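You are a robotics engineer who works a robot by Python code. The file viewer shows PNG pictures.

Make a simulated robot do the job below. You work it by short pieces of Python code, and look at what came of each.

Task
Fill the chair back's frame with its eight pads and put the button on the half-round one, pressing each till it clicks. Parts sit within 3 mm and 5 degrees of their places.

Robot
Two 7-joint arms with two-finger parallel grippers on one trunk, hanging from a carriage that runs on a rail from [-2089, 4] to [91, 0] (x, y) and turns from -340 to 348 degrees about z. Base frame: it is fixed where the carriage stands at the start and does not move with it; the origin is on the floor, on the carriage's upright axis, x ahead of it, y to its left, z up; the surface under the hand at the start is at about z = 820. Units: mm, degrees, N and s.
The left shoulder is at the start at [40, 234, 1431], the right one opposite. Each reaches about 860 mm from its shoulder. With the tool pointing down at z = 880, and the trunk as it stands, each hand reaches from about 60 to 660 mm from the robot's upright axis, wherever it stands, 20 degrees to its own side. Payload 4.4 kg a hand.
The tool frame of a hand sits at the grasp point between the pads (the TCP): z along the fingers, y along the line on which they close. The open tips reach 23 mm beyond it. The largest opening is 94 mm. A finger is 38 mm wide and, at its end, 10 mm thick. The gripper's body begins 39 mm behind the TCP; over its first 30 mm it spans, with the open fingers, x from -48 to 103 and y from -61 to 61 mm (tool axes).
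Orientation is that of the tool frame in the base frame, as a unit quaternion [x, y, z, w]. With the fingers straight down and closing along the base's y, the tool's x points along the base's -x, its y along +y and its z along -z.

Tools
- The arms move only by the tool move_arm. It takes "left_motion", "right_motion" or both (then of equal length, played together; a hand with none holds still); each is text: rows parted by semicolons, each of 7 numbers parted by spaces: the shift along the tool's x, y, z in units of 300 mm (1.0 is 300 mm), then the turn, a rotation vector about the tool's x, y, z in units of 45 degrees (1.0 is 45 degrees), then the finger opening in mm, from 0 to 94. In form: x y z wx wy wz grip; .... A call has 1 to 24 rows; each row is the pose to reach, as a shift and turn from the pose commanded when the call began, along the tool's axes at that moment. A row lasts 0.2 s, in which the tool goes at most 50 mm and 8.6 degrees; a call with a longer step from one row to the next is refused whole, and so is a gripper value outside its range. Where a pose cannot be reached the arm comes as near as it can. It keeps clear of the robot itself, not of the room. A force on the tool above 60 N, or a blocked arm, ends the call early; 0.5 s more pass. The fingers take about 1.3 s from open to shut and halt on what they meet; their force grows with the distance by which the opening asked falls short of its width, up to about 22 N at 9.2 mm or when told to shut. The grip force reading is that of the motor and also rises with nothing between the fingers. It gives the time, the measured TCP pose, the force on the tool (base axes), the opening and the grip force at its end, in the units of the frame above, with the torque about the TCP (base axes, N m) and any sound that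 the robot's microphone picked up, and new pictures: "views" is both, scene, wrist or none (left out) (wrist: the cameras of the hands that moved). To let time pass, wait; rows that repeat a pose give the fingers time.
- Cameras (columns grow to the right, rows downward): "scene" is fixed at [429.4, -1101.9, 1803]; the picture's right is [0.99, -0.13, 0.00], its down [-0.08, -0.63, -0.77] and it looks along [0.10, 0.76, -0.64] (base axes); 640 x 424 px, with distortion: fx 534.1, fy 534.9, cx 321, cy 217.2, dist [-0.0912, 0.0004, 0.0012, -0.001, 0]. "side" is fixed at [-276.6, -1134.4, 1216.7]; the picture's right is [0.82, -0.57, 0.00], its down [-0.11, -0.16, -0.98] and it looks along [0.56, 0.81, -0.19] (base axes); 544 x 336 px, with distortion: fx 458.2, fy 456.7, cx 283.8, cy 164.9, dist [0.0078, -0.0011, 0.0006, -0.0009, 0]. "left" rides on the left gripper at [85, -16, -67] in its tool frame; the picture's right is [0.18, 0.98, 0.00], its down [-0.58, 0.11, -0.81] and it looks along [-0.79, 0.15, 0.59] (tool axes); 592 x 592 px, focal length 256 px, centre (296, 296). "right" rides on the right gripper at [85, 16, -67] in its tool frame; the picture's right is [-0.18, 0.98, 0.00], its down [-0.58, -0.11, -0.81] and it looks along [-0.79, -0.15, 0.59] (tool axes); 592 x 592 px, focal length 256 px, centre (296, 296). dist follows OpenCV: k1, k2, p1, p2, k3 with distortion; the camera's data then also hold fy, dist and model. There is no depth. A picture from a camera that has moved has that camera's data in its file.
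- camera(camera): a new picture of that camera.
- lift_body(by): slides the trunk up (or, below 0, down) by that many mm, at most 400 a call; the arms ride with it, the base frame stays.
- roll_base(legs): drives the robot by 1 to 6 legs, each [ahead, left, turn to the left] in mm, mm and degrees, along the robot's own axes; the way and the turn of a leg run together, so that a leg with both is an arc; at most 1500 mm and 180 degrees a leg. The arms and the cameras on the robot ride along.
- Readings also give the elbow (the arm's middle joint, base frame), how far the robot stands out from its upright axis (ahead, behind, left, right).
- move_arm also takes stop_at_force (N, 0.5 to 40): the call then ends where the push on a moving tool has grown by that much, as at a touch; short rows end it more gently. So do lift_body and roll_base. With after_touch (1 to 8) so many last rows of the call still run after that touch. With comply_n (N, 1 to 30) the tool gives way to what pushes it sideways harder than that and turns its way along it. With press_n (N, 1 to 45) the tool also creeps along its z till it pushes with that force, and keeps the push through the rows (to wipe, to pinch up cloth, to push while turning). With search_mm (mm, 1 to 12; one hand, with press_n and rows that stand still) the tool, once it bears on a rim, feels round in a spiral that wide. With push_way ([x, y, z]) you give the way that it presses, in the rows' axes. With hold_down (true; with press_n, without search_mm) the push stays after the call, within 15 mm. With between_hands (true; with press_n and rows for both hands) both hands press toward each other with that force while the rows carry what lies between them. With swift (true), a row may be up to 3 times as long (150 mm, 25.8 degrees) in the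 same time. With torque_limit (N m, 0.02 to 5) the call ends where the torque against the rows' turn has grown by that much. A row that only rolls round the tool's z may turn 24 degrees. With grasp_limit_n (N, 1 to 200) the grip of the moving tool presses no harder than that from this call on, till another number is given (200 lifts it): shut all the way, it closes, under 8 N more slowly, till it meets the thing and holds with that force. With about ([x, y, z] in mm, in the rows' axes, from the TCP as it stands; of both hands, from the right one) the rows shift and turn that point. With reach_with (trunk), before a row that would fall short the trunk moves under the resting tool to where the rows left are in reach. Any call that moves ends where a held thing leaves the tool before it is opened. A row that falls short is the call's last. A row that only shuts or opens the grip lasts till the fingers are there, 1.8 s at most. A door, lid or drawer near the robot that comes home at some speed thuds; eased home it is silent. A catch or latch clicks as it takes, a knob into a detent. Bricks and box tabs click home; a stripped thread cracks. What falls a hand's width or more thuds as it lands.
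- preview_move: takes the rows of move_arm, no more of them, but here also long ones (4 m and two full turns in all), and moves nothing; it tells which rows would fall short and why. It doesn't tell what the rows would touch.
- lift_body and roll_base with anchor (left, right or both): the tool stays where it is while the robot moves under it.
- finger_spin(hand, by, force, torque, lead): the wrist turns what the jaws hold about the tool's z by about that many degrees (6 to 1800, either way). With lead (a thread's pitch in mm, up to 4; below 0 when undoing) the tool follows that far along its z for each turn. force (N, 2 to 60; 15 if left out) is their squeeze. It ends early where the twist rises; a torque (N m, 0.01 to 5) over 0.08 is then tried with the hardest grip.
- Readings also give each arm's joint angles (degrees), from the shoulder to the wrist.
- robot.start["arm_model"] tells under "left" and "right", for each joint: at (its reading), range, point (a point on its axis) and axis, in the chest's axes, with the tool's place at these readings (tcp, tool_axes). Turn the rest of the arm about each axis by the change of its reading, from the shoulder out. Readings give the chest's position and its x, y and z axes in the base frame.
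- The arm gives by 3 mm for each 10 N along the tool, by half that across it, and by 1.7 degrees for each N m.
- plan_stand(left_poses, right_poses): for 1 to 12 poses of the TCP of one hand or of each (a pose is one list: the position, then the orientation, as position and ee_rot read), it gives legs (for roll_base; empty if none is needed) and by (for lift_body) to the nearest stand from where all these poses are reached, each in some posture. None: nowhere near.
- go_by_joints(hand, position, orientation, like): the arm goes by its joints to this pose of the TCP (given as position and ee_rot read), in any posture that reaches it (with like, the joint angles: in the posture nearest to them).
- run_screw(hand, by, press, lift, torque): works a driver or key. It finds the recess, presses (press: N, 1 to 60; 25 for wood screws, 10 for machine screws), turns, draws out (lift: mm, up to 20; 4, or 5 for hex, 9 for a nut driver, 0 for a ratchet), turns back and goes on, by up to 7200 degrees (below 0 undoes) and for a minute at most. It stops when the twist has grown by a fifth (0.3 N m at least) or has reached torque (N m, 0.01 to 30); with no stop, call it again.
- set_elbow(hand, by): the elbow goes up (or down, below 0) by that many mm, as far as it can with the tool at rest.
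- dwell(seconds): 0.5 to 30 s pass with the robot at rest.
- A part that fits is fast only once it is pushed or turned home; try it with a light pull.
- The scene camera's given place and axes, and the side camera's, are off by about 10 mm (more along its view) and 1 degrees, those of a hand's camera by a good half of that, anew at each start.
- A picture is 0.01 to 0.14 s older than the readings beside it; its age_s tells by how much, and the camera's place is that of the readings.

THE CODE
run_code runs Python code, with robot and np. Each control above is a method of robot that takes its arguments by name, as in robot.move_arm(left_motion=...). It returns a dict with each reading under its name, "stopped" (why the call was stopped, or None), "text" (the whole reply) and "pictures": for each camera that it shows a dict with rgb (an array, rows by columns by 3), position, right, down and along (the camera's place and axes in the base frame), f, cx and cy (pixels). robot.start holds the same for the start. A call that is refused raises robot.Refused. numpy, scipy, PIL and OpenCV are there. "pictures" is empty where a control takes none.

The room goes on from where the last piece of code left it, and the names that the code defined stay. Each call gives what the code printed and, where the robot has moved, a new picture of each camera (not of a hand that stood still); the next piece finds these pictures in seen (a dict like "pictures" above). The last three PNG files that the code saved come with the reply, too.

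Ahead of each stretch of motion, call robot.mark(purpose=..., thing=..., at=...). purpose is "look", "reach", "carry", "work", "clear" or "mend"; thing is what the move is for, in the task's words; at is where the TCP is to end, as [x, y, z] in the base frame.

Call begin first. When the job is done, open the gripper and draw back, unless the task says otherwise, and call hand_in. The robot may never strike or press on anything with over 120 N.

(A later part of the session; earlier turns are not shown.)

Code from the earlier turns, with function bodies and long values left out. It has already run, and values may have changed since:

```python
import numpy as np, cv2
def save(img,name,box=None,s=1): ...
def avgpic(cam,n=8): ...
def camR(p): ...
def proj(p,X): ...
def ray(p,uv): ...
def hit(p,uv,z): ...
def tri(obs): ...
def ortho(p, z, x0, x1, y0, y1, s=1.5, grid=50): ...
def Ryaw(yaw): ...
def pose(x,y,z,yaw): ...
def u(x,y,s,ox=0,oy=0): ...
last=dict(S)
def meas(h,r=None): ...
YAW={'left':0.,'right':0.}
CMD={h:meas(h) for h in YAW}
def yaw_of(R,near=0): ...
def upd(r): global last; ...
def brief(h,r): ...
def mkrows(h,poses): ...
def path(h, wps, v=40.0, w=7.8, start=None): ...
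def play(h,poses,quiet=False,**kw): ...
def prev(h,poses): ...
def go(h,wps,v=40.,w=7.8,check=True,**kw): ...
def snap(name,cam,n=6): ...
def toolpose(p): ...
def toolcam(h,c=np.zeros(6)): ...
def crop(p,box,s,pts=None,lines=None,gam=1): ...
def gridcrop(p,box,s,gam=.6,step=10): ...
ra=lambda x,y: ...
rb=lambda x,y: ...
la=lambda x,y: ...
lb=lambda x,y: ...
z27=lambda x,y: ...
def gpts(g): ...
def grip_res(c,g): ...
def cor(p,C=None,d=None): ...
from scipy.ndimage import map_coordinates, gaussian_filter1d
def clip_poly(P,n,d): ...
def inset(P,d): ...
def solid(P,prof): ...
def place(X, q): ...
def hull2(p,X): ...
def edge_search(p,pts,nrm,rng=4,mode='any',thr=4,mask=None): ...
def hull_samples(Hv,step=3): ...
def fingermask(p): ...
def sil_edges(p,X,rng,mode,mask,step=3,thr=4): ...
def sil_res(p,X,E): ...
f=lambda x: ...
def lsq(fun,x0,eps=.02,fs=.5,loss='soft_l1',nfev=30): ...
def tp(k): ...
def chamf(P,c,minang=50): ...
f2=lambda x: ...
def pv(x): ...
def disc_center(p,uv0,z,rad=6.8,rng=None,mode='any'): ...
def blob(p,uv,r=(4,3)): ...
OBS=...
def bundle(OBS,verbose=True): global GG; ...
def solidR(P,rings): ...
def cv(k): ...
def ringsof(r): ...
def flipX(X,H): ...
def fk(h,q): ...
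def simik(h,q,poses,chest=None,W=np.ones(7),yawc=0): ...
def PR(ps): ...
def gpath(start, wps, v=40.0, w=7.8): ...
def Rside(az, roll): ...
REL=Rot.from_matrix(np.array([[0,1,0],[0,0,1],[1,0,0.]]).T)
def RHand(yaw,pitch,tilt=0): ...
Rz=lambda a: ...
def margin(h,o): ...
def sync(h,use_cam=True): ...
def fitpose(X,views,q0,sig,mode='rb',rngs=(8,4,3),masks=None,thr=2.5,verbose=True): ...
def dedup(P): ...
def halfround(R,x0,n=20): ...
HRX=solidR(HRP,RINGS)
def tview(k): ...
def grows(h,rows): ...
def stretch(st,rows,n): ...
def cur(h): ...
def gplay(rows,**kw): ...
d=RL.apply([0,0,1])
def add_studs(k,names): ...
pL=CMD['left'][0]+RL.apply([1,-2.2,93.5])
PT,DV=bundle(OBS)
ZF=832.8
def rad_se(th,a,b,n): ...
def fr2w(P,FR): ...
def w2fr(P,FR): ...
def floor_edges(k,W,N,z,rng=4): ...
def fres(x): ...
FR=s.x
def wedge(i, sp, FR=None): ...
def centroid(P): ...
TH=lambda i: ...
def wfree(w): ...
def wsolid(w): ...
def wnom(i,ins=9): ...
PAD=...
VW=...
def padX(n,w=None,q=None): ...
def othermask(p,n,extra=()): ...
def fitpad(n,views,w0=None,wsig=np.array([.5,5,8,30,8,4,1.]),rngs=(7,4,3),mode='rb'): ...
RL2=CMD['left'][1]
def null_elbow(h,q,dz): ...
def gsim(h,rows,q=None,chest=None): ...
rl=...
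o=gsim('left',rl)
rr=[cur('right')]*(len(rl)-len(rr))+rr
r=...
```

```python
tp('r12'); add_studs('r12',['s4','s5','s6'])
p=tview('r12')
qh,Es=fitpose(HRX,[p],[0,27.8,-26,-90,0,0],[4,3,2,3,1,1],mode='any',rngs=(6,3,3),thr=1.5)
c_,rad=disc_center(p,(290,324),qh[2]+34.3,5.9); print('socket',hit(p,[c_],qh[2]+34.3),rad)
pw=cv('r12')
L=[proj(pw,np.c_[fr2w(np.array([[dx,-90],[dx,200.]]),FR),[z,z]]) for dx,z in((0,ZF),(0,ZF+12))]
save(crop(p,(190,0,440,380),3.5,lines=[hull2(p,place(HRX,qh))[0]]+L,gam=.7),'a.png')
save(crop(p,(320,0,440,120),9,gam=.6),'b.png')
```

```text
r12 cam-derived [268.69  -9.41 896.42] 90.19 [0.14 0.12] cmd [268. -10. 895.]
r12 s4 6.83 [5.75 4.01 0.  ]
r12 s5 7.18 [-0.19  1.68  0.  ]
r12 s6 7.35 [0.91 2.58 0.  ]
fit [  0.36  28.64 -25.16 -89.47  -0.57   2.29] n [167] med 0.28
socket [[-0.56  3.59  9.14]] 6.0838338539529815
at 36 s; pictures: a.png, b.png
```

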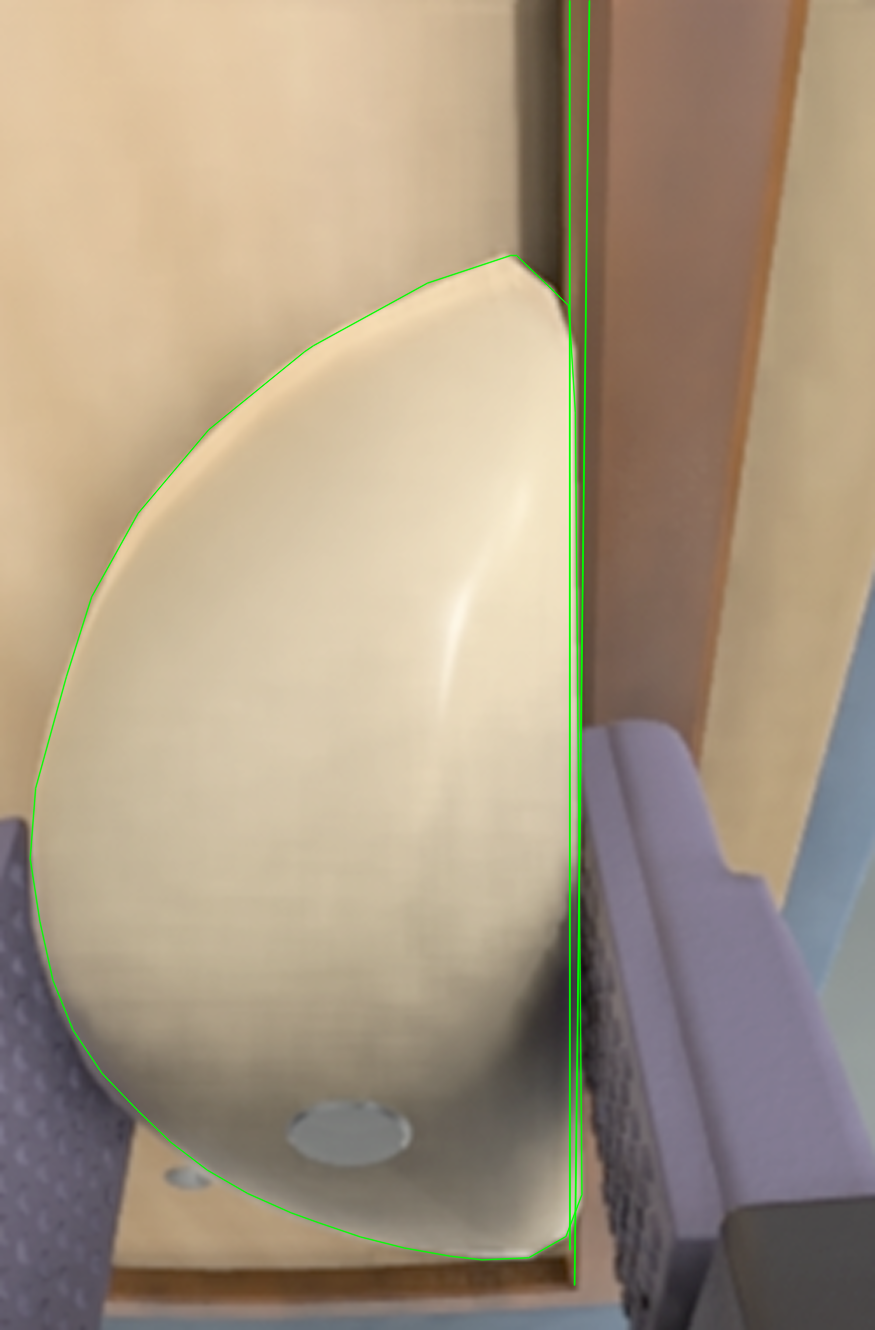

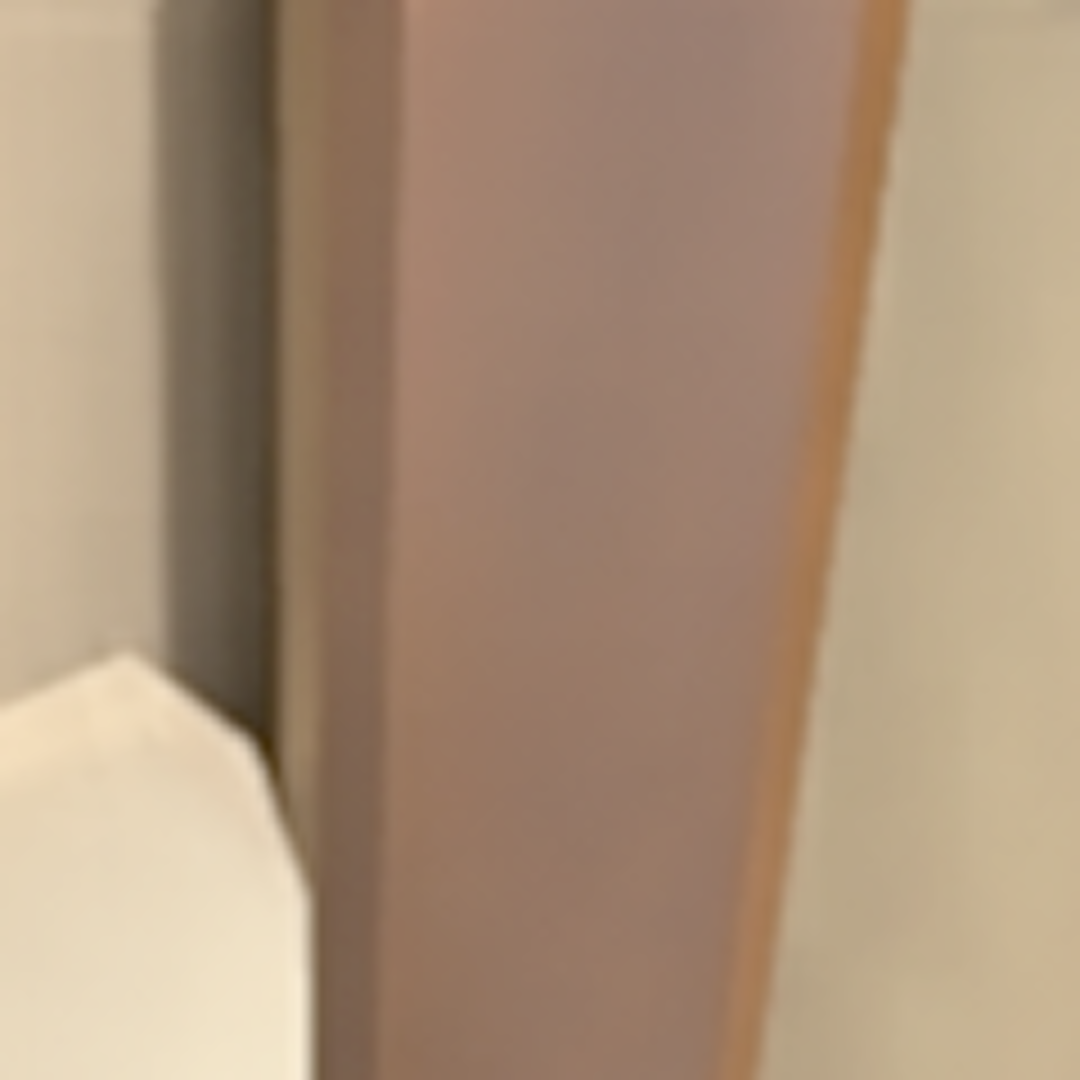

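```python
OBS[:]=[o for o in OBS if o[0]!='r12']
a_=np.linspace(0,2*np.pi,30); circ=lambda X,r=6.85:X+r*np.c_[np.cos(a_),np.sin(a_),0*a_]
save(crop(pw,(20,220,280,360),5,lines=[proj(pw,circ(PT[n])) for n in('s4','s6')],gam=.7),'b.png')
YAW['right']=90.; YAW['left']=-22.
robot.mark(purpose='carry',thing='half-round pad',at=[265.6,4.6,868])
r=go('right',[(265.7,4.6,874,89.5,0)],v=14)
r=play('right',[(265.7,4.6,z,89.5,0) for z in np.arange(872.5,862,-1.3)],stop_at_force=2.5)
snap('r13','right'); tp('r13')
pw=cv('r13'); p=tview('r13')
qh,Es=fitpose(HRX,[p],qh,[4,3,2,3,1,1],mode='any',rngs=(4,3,3),thr=1.5)
L=[proj(pw,np.c_[fr2w(np.array([[dx,-70],[dx,200.]]),FR),[z,z]]) for dx,z in((0,ZF),)]+[proj(pw,circ(PT[n])) for n in('s4','s5','s6')]
save(crop(p,(0,0,460,400),3,lines=[hull2(p,place(HRX,qh))[0]]+L,gam=.7),'a.png')
```

```text
t=37.6 right p=[265.5   4.4 874.8] yaw=89.68 tilt=[0.08 0.08] F=[-0.6, 0.2, -1.0] T=[0.0, -0.01, 0.02] w=55.2 gf=21.8
   j=[15.9, 13.0, -86.5, 100.4, 16.7, -88.4, -13.6] elbow=[176.1, -308.1, 1074.7] out=[539.0, 94.0, 405.0, 344.0] chest=[86.5, -0.6, 1432.4] stopped=None {"right joints allow a turn about the tool's z of": [170.0, -210.0]}
t=39.6 right p=[266.9   4.4 866.1] yaw=89.68 tilt=[0.08 0.08] F=[0.4, -1.7, 1.1] T=[0.0, 0.05, -0.02] w=55.2 gf=22.0
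   j=[15.7, 12.9, -86.6, 99.1, 16.5, -87.2, -13.9] elbow=[176.9, -310.0, 1074.0] out=[539.0, 94.0, 405.0, 343.0] chest=[86.5, -0.6, 1432.4] stopped=stopped in row 7 (right hand): the force on the tool changed by as much as was asked; the commanded pose now lies on the row's line, as far along as the tool got {"right joints allow a turn about the tool's z of": [170.0, -210.0], 'stopped in row 7 (right hand)': "the force on the tool changed by as much as was asked; the commanded pose now lies on the row's line, as far along as the tool got"}
r13 cam-derived [265.62   4.45 867.93] 89.77 [0.06 0.01] cmd [266.9   4.4 866.1]
fit [  0.36  28.65 -25.33 -89.39  -0.63   2.11] n [168] med 0.37
at 40 s; pictures: scene, right, side, b.png, a.png
```

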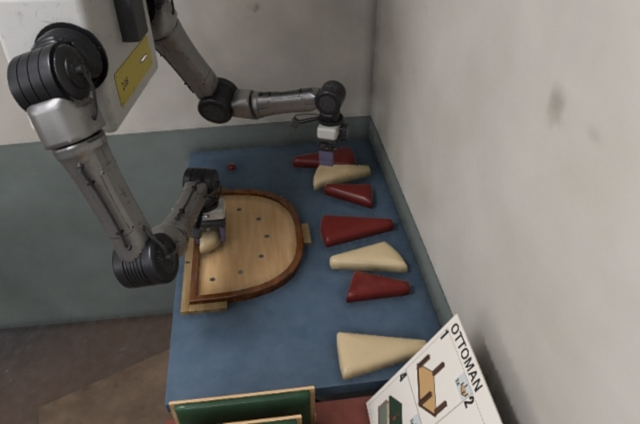

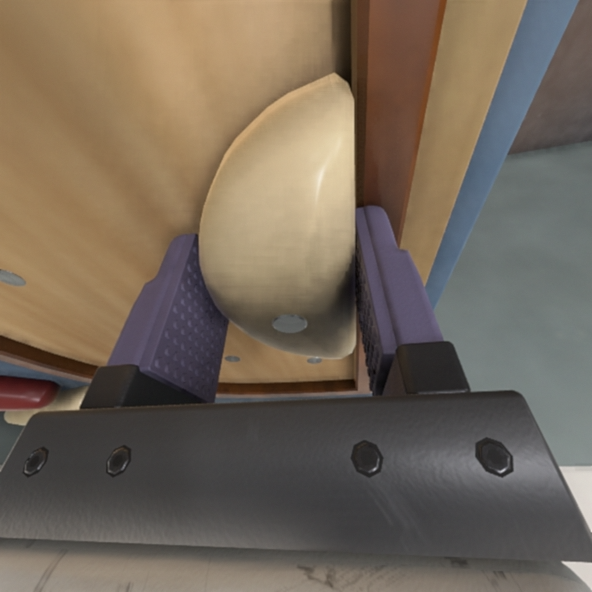

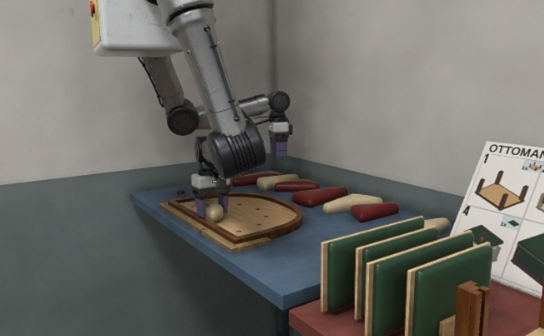

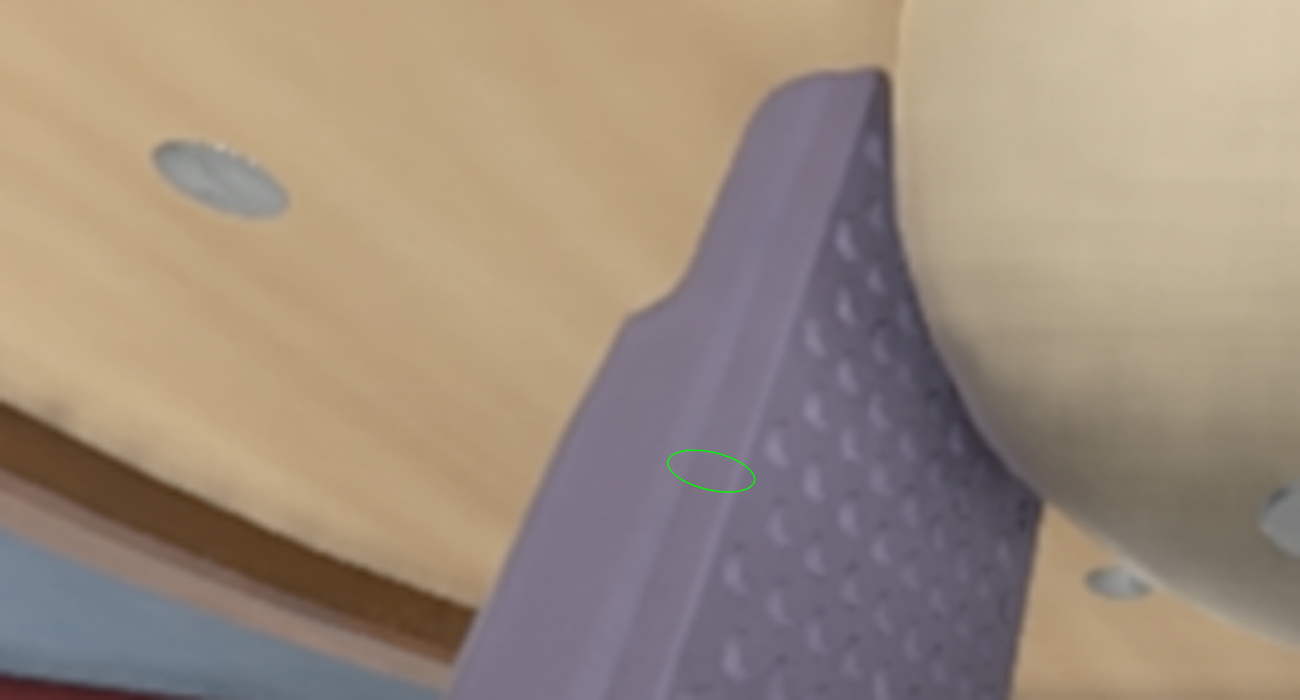

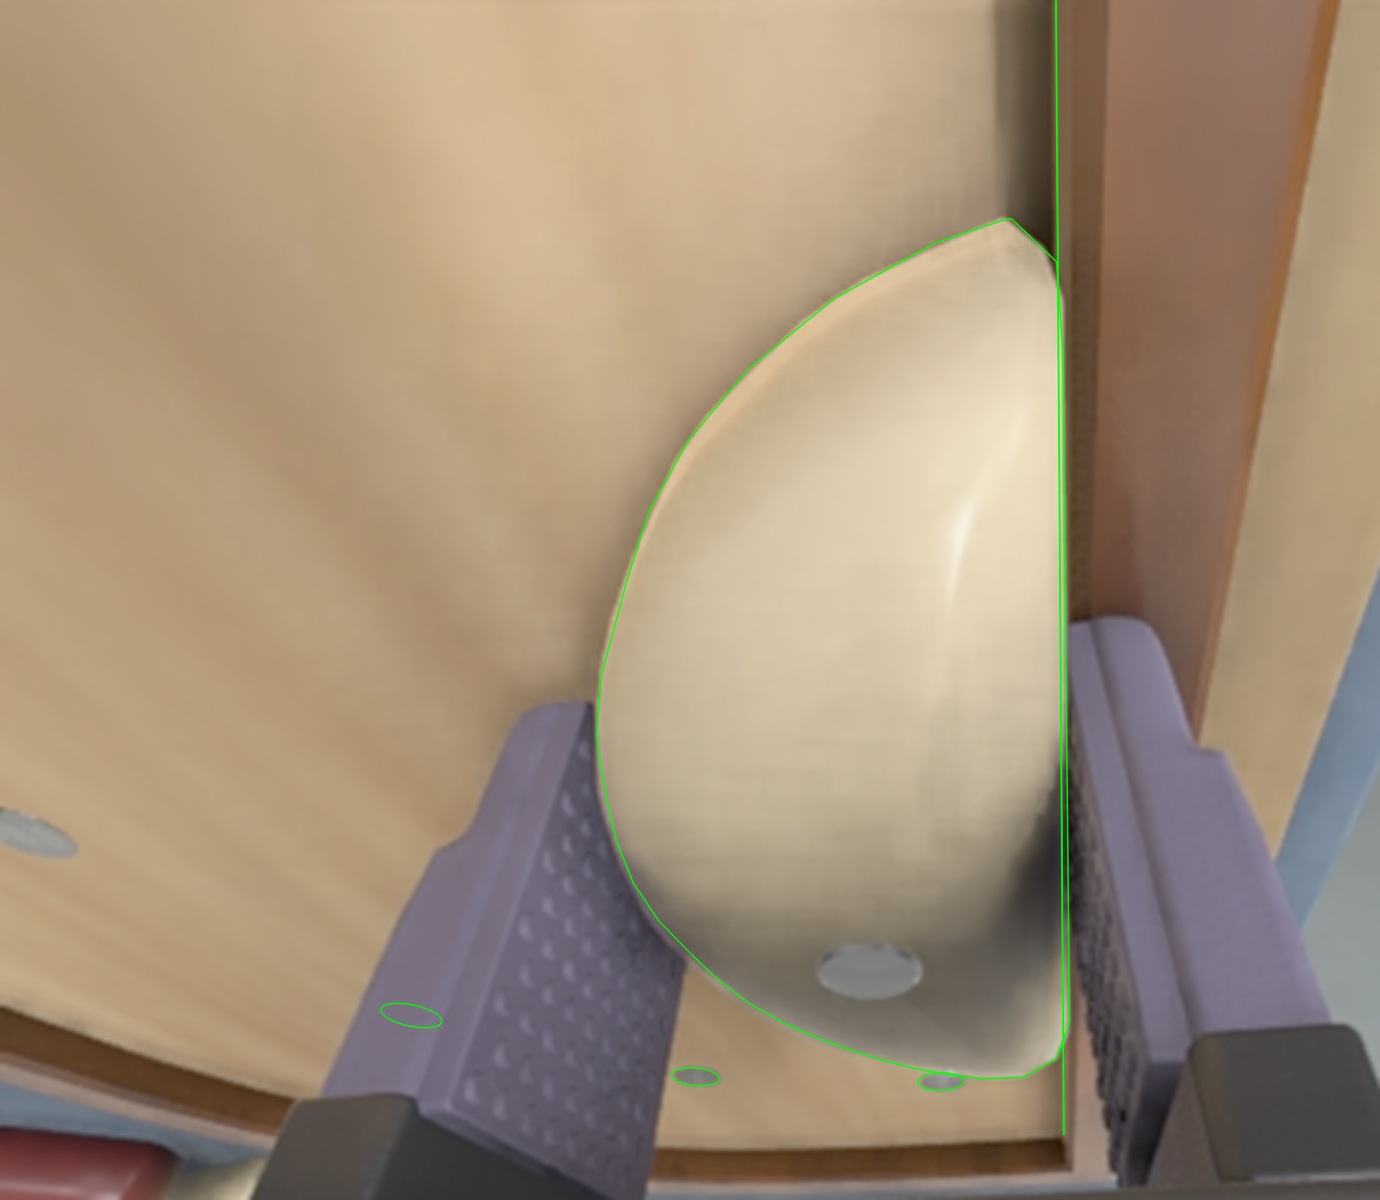

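```python
CMD['right']=(np.array([265.7,4.6,866.6]),Ryaw(89.5)); YAW['right']=89.5
robot.mark(purpose='carry',thing='half-round pad',at=[265.7,4.6,867])
r=play('right',[(265.7,4.6,867.3,89.5,62)]*4)
snap('r14','right')
robot.mark(purpose='work',thing='half-round pad',at=[263,4.6,889])
r=go('right',[(265.5,4.6,896,89.5,60)],v=20)
snap('r15','right'); tp('r15')
for k in('r14','r15'):
    pw=cv(k); q,Es=fitpose(HRX,[pw],[238,4.6,832.8,0,0,0],[4,4,.2,3,.1,.1],mode='any',rngs=(6,3,3),thr=1.5)
    c_,rad=disc_center(pw,proj(pw,[262.2,4.4,867.3]),867.3,5.9,rng=5); print('socket',hit(pw,[c_],867.3),rad)
save(crop(pw,(150,0,460,400),3,lines=[hull2(pw,place(HRX,q))[0]],gam=.7),'a.png')
```

```text
t=40.9 right p=[265.8   4.2 868.4] yaw=89.68 tilt=[0.08 0.08] F=[-0.6, 0.4, 0.6] T=[0.03, 0.0, 0.01] w=61.8 gf=0.1
   j=[15.7, 12.9, -86.6, 99.3, 16.5, -87.4, -13.8] elbow=[176.9, -310.0, 1074.0] out=[539.0, 94.0, 405.0, 343.0] chest=[86.5, -0.6, 1432.4] stopped=None {'left_mean force': [-0.19, -0.12, -0.19], 'right_mean force': [-0.35, 0.38, -0.26], "right joints allow a turn about the tool's z of": [170.0, -210.0]}
t=42.1 right p=[266.1   5.3 896.2] yaw=89.51 tilt=[0.   0.16] F=[0.4, 0.8, -0.4] T=[0.0, 0.04, 0.0] w=59.0 gf=0.0
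   j=[16.3, 13.3, -85.8, 104.4, 17.2, -92.1, -13.0] elbow=[182.1, -312.9, 1076.8] out=[539.0, 94.0, 405.0, 345.0] chest=[86.4, -0.6, 1432.4] stopped=None {"right joints allow a turn about the tool's z of": [160.0, -210.0]}
r15 cam-derived [265.73   4.58 897.9 ] 89.39 [0.02 0.13] cmd [265.5   4.6 896. ]
fit [236.66   3.8  834.96   1.55  -2.25  -2.72] n [189] med 0.51
socket [[261.92   7.95 867.3 ]] 6.230994144482517
fit [236.62   4.55 836.74  -0.63  -1.71   0.01] n [220] med 0.22
socket [[262.1    7.12 867.3 ]] 6.055302366525434
at 42 s; pictures: scene, right, side, a.png
```

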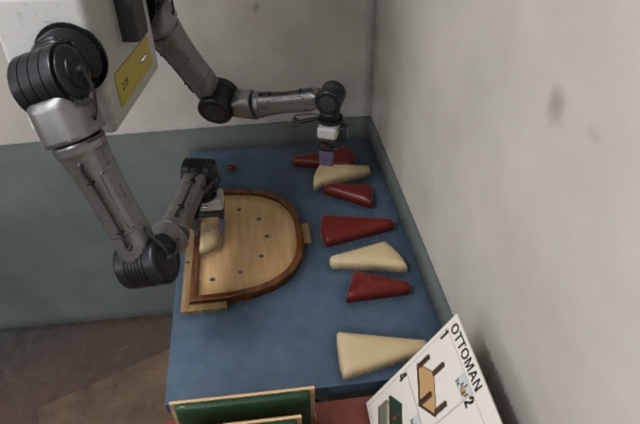

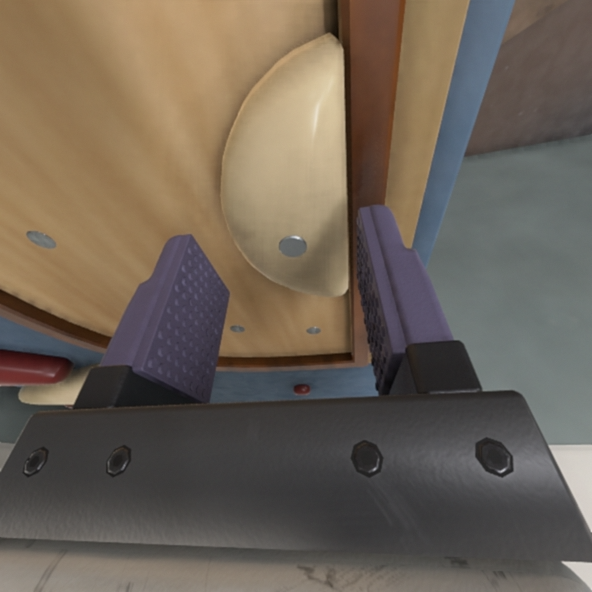

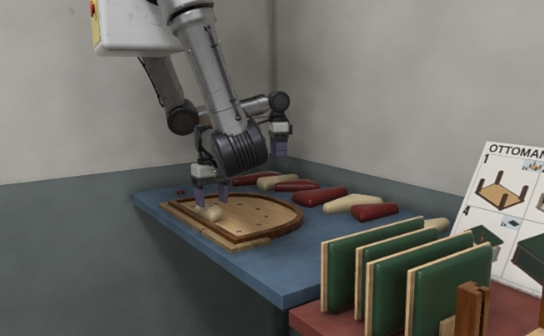

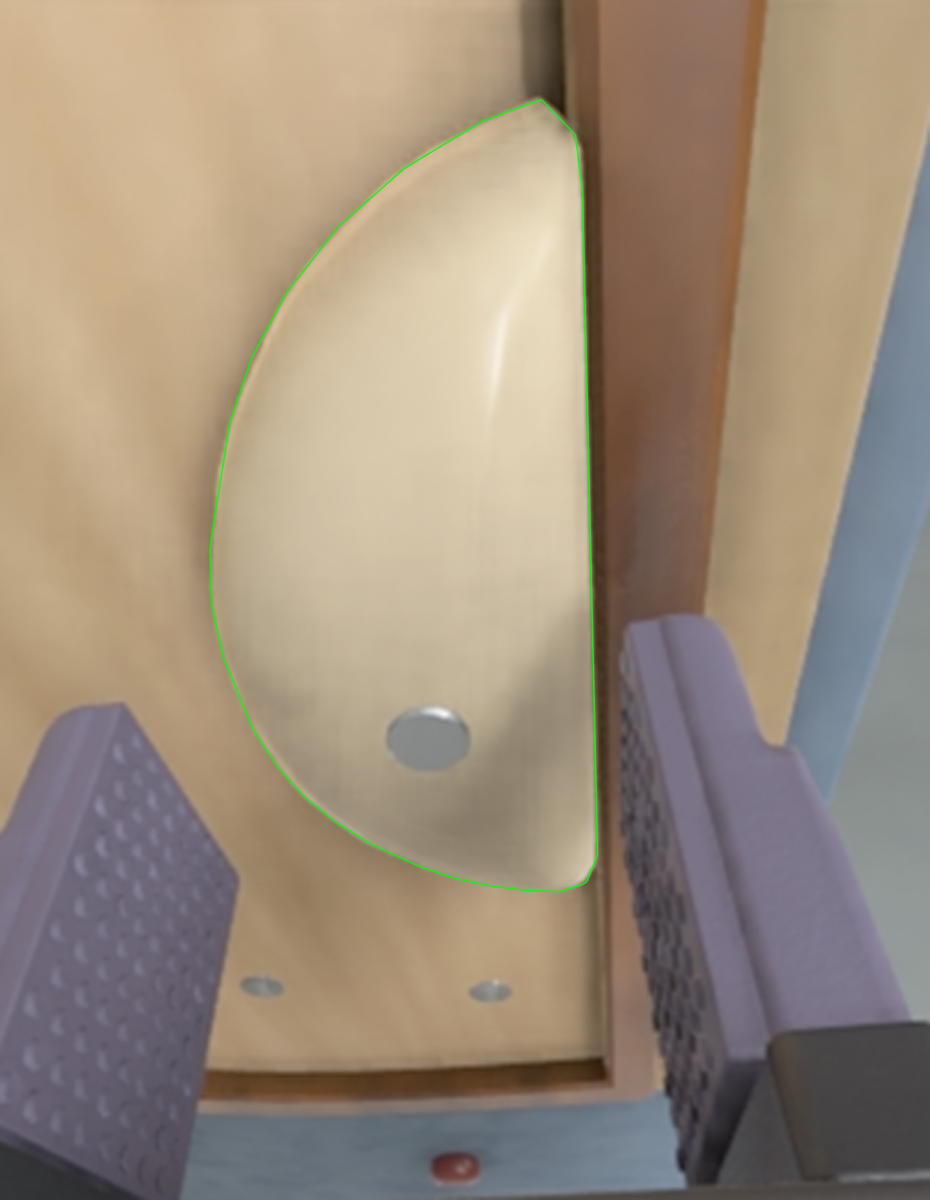

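```python
robot.mark(purpose='work',thing='half-round pad',at=[263,4.6,889])
r=play('right',[(264.5,4.6,896,89.5,0),(263,4.6,896,89.5,0),(263,4.6,896,89.5,0),(263,4.6,895.5,89.5,0),(263,4.6,894.5,89.5,0)])
r=play('right',[(263,4.6,894.5,89.5,0)]*6,press_n=20)
print(r['text'])
```

```text
t=43.5 right p=[263.6   4.7 895.3] yaw=89.51 tilt=[0.   0.16] F=[-0.1, 0.0, 0.7] T=[-0.02, 0.01, -0.01] w=0.0 gf=16.5
   j=[16.0, 13.4, -86.1, 104.3, 16.9, -91.7, -12.8] elbow=[178.8, -309.8, 1072.8] out=[539.0, 94.0, 405.0, 346.0] chest=[86.5, -0.6, 1432.4] stopped=None {"right joints allow a turn about the tool's z of": [160.0, -210.0]}
t=44.9 right p=[263.2   4.6 889.4] yaw=89.51 tilt=[0.   0.16] F=[-2.3, -3.6, 19.7] T=[-0.17, 0.07, -0.04] w=0.0 gf=16.3
   j=[15.8, 13.2, -86.1, 103.4, 16.7, -91.1, -13.0] elbow=[178.0, -313.0, 1076.4] out=[539.0, 94.0, 405.0, 345.0] chest=[86.5, -1.0, 1432.4] stopped=None {'left_mean force': [-0.09, -0.02, -0.22], 'right_mean force': [-1.86, -2.87, 15.75], "right joints allow a turn about the tool's z of": [160.0, -210.0], 'heard': 'snap'}
time_s: 44.9
left_position: [616.4, 187.7, 975.8]
left_ee_rot: [0.192, 0.981, 0.001, 0.001]
left_wrist_force: [0.4, -0.4, 0.0]
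left_mean force: [-0.09, -0.02, -0.22]
left_ft_torque: [0.02, -0.02, 0.0]
left_grip_width: 83.7
left_grip_force: 0.0
left_joint angles: [16.1, 16.9, -12.5, 90.5, 19.8, -102.8, 0.1]
left_elbow: [312.4, 302.1, 1092.3]
right_position: [263.2, 4.6, 889.4]
right_ee_rot: [-0.704, 0.71, 0.001, 0.001]
right_wrist_force: [-2.3, -3.6, 19.7]
right_mean force: [-1.86, -2.87, 15.75]
right_ft_torque: [-0.17, 0.07, -0.04]
right_grip_width: 0.0
right_grip_force: 16.3
right_joint angles: [15.8, 13.2, -86.1, 103.4, 16.7, -91.1, -13.0]
right_elbow: [178.0, -313.0, 1076.4]
right joints allow a turn about the tool's z of: [160.0, -210.0]
trunk travel left (down, up): [-569.0, 201.0]
robot x, y, heading: [87.2, 0.0, -9.8]
stands out: [539.0, 94.0, 405.0, 345.0]
chest position: [86.5, -1.0, 1432.4]
chest axes: [[0.985, -0.1725, 0.0001], [0.1725, 0.985, -0.0005], [0.0, 0.0005, 1.0]]
heard: snap
at 45 s; pictures: scene, right, side
```

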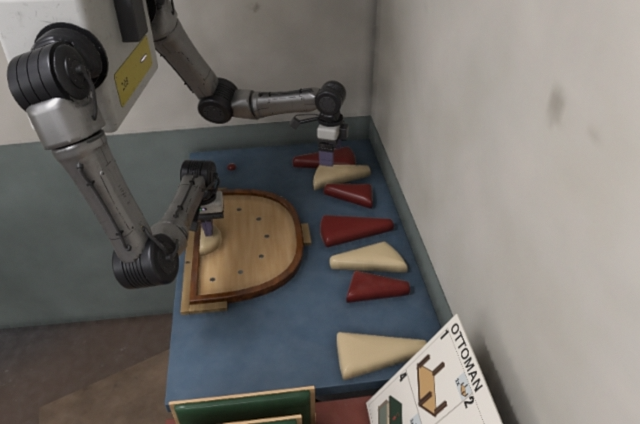

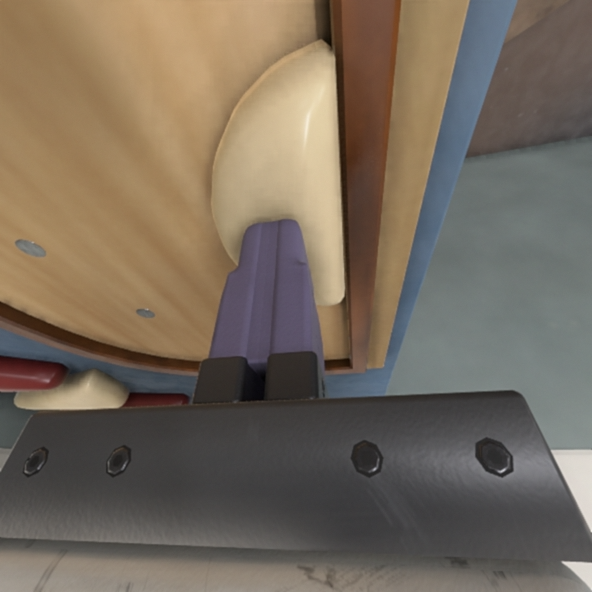

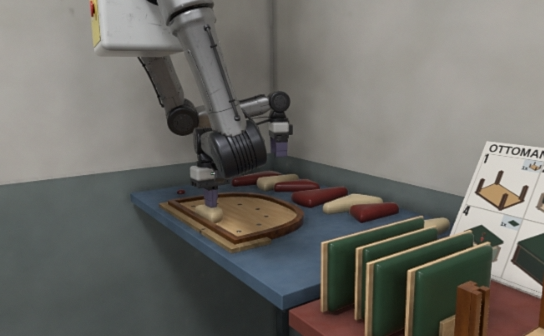

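```python
def sync(h,wc=.75):
    p,_=meas(h); q=robot.camera(camera=h)['pictures'][h]; q['cam']=h; t,R=toolpose(q); t=t-[0,0,1.1]
    CMD[h]=(wc*t+(1-wc)*p,R); YAW[h]=yaw_of(R,YAW[h]); return CMD[h][0]
robot.mark(purpose='work',thing='half-round pad',at=[265.7,4.6,868.5])
CMD['right']=(np.array([263,4.6,886.]),Ryaw(89.5))
r=play('right',[(264,4.6,893,89.5,0),(265.7,4.6,897,89.5,66)]+[(265.7,4.6,897,89.5,66)]*3)
print('z after press',sync('right')); CMD['right']=(np.array([265.7,4.6,CMD['right'][0][2]]),Ryaw(89.5))
r=play('right',list(path('right',[(265.7,4.6,868.3,89.5,66)],v=16))+[(265.7,4.6,868.3,89.5,0)])
f0=last['right_wrist_force']
r=play('right',[(265.7,4.6,869.3,89.5,0)]+[(265.7,4.6,870.2,89.5,0)]*3)
snap('r16','right'); tp('r16')
```

```text
t=46.2 right p=[265.6   3.5 894.4] yaw=89.51 tilt=[-0.16  0.  ] F=[0.2, -0.6, -1.0] T=[0.02, -0.02, -0.02] w=66.1 gf=0.0
   j=[16.1, 13.2, -85.9, 104.0, 17.1, -92.0, -13.1] elbow=[178.1, -311.5, 1076.0] out=[539.0, 94.0, 405.0, 345.0] chest=[86.5, -0.6, 1432.4] stopped=None {'left_mean force': [-0.06, 0.11, 0.06], 'right_mean force': [0.04, 0.0, -0.07], "right joints allow a turn about the tool's z of": [160.0, -210.0]}
z after press [265.81   3.68 894.05]
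t=48.5 right p=[265.8   3.9 868.3] yaw=89.51 tilt=[-0.16  0.  ] F=[-2.0, 0.5, -0.3] T=[-0.03, -0.06, 0.02] w=54.9 gf=21.7
   j=[15.5, 12.7, -86.2, 99.2, 16.4, -87.7, -13.9] elbow=[178.6, -306.9, 1074.5] out=[538.0, 94.0, 405.0, 342.0] chest=[86.2, -0.6, 1432.4] stopped=None {"right joints allow a turn about the tool's z of": [160.0, -210.0]}
t=49.4 right p=[265.9   3.7 868.3] yaw=89.51 tilt=[-0.16  0.  ] F=[-1.8, 0.9, -6.0] T=[-0.01, -0.03, 0.04] w=54.9 gf=22.1
   j=[15.5, 12.8, -86.2, 99.3, 16.4, -87.7, -13.9] elbow=[178.6, -306.9, 1074.5] out=[538.0, 94.0, 405.0, 343.0] chest=[86.2, -0.5, 1432.3] stopped=None {'left_mean force': [0.13, 0.08, -0.24], 'right_mean force': [-1.77, 1.01, -5.83], "right joints allow a turn about the tool's z of": [160.0, -210.0]}
r16 cam-derived [265.04   4.71 869.26] 89.5 [-0.18 -0.13] cmd [265.7   4.6 870.2]
at 49 s; pictures: scene, right, side
```

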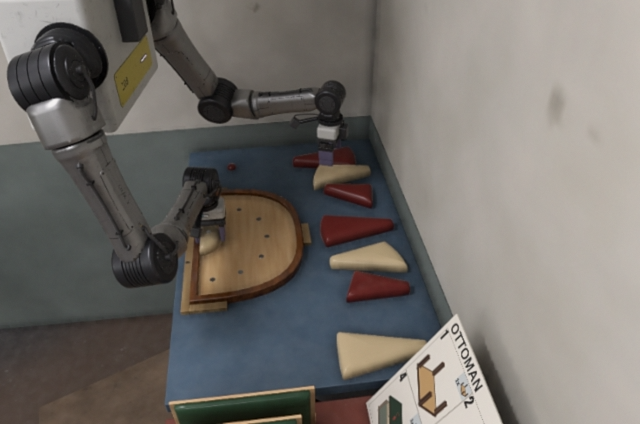

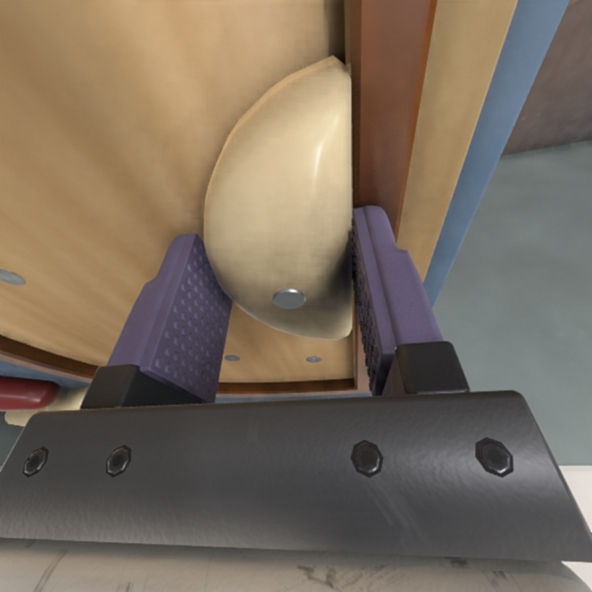

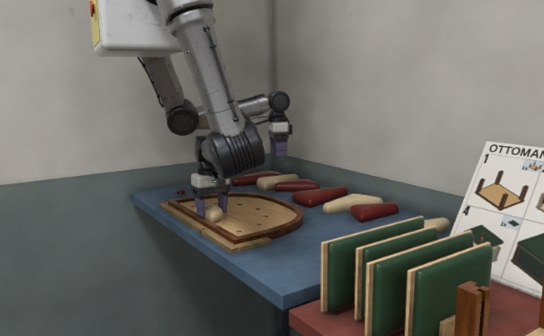

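```python
robot.mark(purpose='clear',thing='half-round pad',at=[610,-212,1060])
r=play('right',[(265.7,4.6,868.8,89.5,70)]*2+list(path('right',[(272,-2,915,84,76),(610,-212,1060,-12,84)],start=[265.7,4.6,868.8,89.5,70])))
snap('r17','right'); snap('sc17','scene')
WS=np.array([.02,4,6,30,6,2,.7])
for n,P in PAD.items(): P['w']=wnom(P['i'],3); P['w'][1]=57
VW.update(A=['l5','l0','l12'],B=['l12','l5'],C=['l12','l5'],D=['l12','l5','r0','r17'],E=['r17','r0','l8'],F=['r17','r0','r1'],G=['r17','r0','r1','r5'])
for n in PAD: fitpad(n,VW[n],wsig=WS)
ims=[crop(cv(k),(0,0,592,300),2.4,lines=[hull2(cv(k),padX(n))[0] for n in PAD if k in VW[n]]) for k in('l12','r17')]
save(np.vstack(ims),'a.png')
```

```text
t=53.5 right p=[ 610.3 -212.8 1058.4] yaw=-11.93 tilt=[-0.19  0.37] F=[-0.1, -0.3, 0.2] T=[0.02, 0.0, 0.05] w=82.7 gf=0.1
   j=[42.9, 17.7, -48.3, 83.2, 42.5, -101.5, 45.2] elbow=[329.7, -374.1, 1177.7] out=[608.0, 94.0, 405.0, 409.0] chest=[86.4, -0.5, 1432.3] stopped=None {"right joints allow a turn about the tool's z of": [160.0, -230.0]}
A [638.69 347.14  -1.41] [ 12.85  56.54 261.65  -3.04  -6.41  -1.52   2.49] [ 0.3   2.53  0.03 -0.13 -0.53  0.02] [114, 75, 116] 0.13
B [648.27 262.11 182.65] [ 12.86  58.42 236.93  18.53  -0.32  -1.39   2.17] [-1.31 -2.18  0.19  0.12] [131, 82] 0.11
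C [679.21 159.59 -21.81] [ 12.86  57.16 204.54  -8.14   3.77   0.84   2.28] [-1.22 -0.14  0.17  1.74] [137, 82] 0.11
D [647.11   4.42 179.76] [ 12.84  47.19 257.97   2.44  -2.56  -2.85   2.97] [-1.37 -1.42  0.16  0.29  0.05 -0.35 -6.93  1.22] [130, 110, 166, 85] 0.2
E [ 678.73 -122.84    0.74] [ 12.87  57.51 238.07 -18.42  -0.68   1.68   2.54] [-0.22  0.05 -0.06  0.24  0.45 -0.55] [153, 138, 51] 0.07
F [ 667.77 -221.12  168.24] [ 12.86  58.37 204.02   8.94   4.     0.32   0.44] [-0.49 -0.24  0.04  0.07  0.27  1.78] [141, 109, 86] 0.13
G [ 626.64 -409.59  177.71] [ 12.84  57.28 257.04   0.2    4.23   0.68   3.2 ] [-0.71 -1.43 -0.05 -0.31  1.1   0.67  2.48  0.15] [163, 157, 100, 83] 0.11
at 53 s; pictures: scene, right, side, a.png
```

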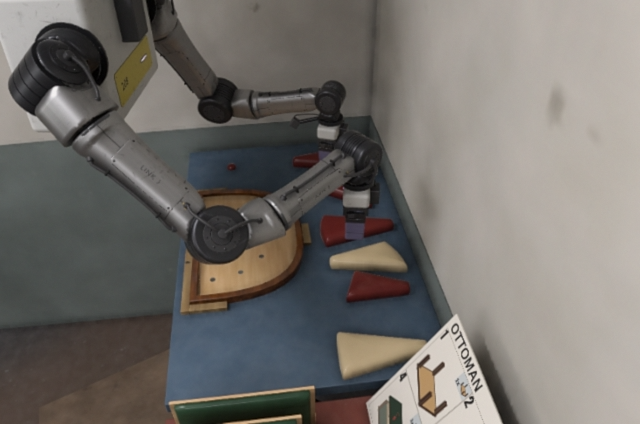

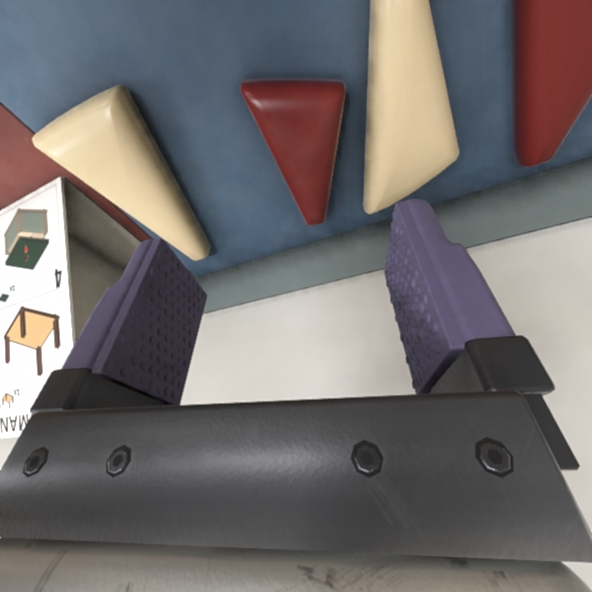

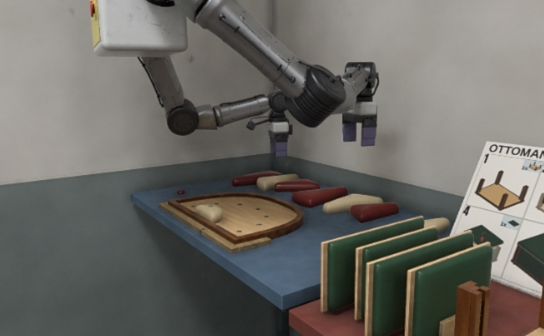

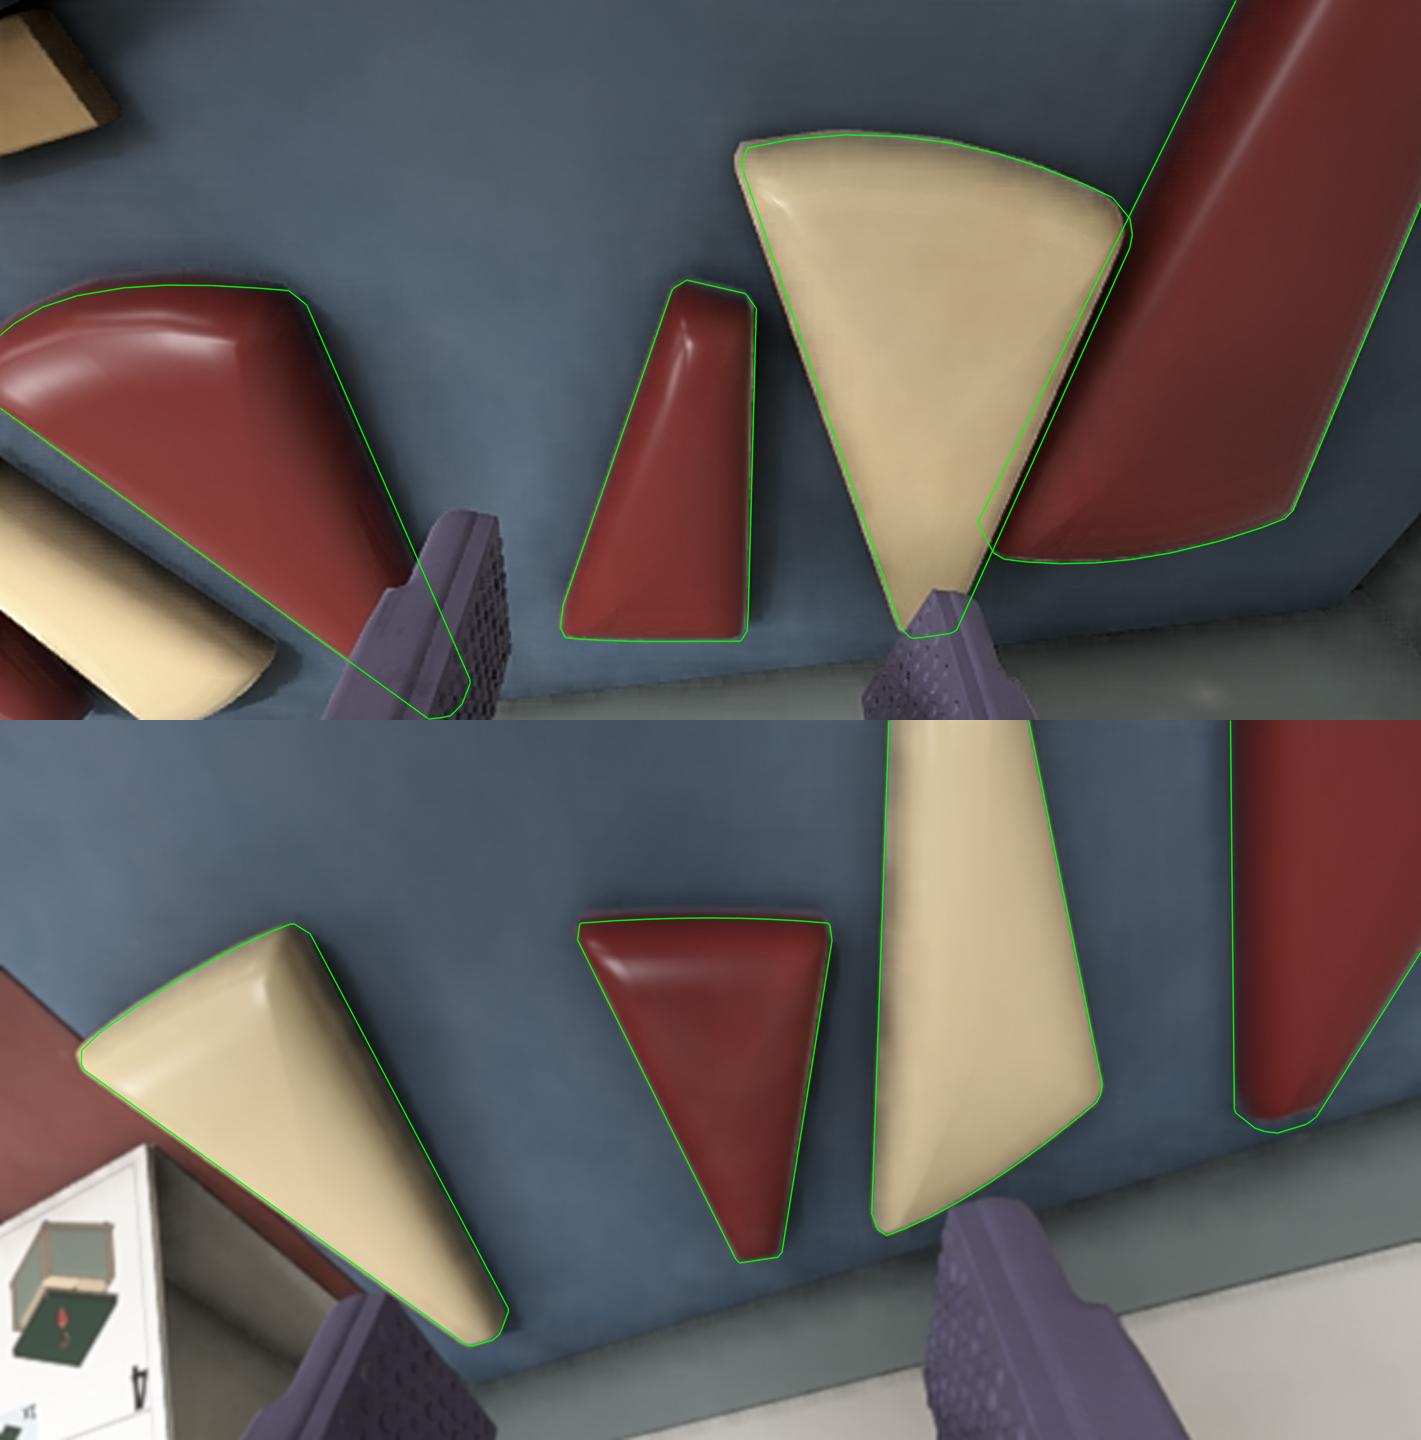

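```python
_es=edge_search
def edge_search(p,pts,nrm,rng=4,mode='any',thr=4,mask=None):
    if mode not in('first','firstg'): return _es(p,pts,nrm,rng,mode,thr,mask)
    t=np.arange(-rng-2,rng+2.01,.25); Q=pts[:,None,:]+nrm[:,None,:]*t[None,:,None]; Hh,Ww=p['rgb'].shape[:2]
    ok=(Q[...,0].min(1)>=0)&(Q[...,0].max(1)<=Ww-1)&(Q[...,1].min(1)>=0)&(Q[...,1].max(1)<=Hh-1)
    E=[];I=[]
    if not ok.any(): return np.zeros((0,2)),np.zeros(0,int)
    C=np.stack([map_coordinates(p['rgb'][...,k].astype(float),[Q[ok][...,1],Q[ok][...,0]],order=1) for k in range(3)],-1); ch=2 if mode=='first' else 1
    kk=(C[:,-6:,0].mean(1)+2)/(C[:,-6:,ch].mean(1)+2)
    g=-gaussian_filter1d(C[...,0]-kk[:,None]*C[...,ch],2.,axis=1,order=1)*4
    for gi,i in zip(g,np.nonzero(ok)[0]):
        pk=np.nonzero((gi[1:-1]>gi[:-2])&(gi[1:-1]>=gi[2:])&(gi[1:-1]>max(thr,.35*gi.max()))&(abs(t[1:-1])<rng))[0]+1
        if len(pk)==0: continue
        k=pk[-1]; a,b,c_=gi[k-1:k+2]; e=pts[i]+nrm[i]*(t[k]+.25*(a-c_)/(2*(a-2*b+c_)-1e-9))
        if mask is not None and mask[int(round(e[1])),int(round(e[0]))]: continue
        E.append(e);I.append(i)
    return np.array(E).reshape(-1,2),np.array(I,int)
PAD['D']['q']=np.array([643,5,180.])
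for n,P in PAD.items(): P['w']=wnom(P['i'],1.5); P['w'][1]=57
WS=np.array([.01,2,3,30,3,1,.3])
for n in PAD: fitpad(n,VW[n],wsig=WS,mode='first',rngs=(6,4,3))
for i in range(4): print(wnom(i,0))
ims=[crop(cv(k),(0,0,592,300),2.4,lines=[hull2(cv(k),padX(n))[0] for n in PAD if k in VW[n]],gam=.7) for k in('l12','r0')]
save(np.vstack(ims),'a.png')
```

```text
A [638.73 347.17  -1.43] [ 12.86  56.16 261.19  -2.91  -6.21  -1.4    2.46] [ 0.39  2.52  0.   -0.12 -0.6   0.02] [108, 68, 115] 0.14
B [647.16 262.08 182.66] [ 12.86  58.29 236.91  18.53  -0.32  -1.4    2.22] [-0.19 -2.17  1.34  0.11] [131, 85] 0.11
C [678.07 160.99 -21.8 ] [ 12.86  57.07 204.15  -8.72   3.83   0.23   2.4 ] [-0.15 -1.56  1.66  0.16] [136, 81] 0.11
D [645.     4.06 179.81] [ 12.85  54.5  259.88   2.35  -5.23   1.16   2.36] [-1.84 -0.81 -0.5   0.91  0.22  0.05  0.23 -0.03] [127, 109, 167, 86] 0.23
E [ 678.74 -122.83    0.74] [ 12.86  57.56 238.13 -18.47  -0.59   1.54   2.53] [-0.23  0.05 -0.06  0.24  0.47 -0.61] [152, 139, 51] 0.08
F [ 666.58 -220.81  168.19] [ 12.86  58.34 205.39   8.82   4.46  -0.14   2.31] [-1.16 -0.17  0.03 -0.01  1.54  1.38] [140, 109, 86] 0.15
G [ 627.74 -408.27  176.71] [ 11.8   67.02 266.18  -0.49   3.71   0.75   2.21] [-0.77 -1.35 -0.11 -0.47  0.77  0.89  2.23  0.25] [151, 147, 94, 82] 0.16
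[ 12.86  54.   207.14   8.81   4.13  -0.27   2.4 ]
[ 12.86  54.   238.8   18.36  -0.33  -1.53   2.4 ]
[ 12.86  54.   264.64   2.3   -5.64   1.04   2.4 ]
[ 12.86  54.   257.51   0.     4.08   0.     2.4 ]
at 53 s; pictures: a.png
```

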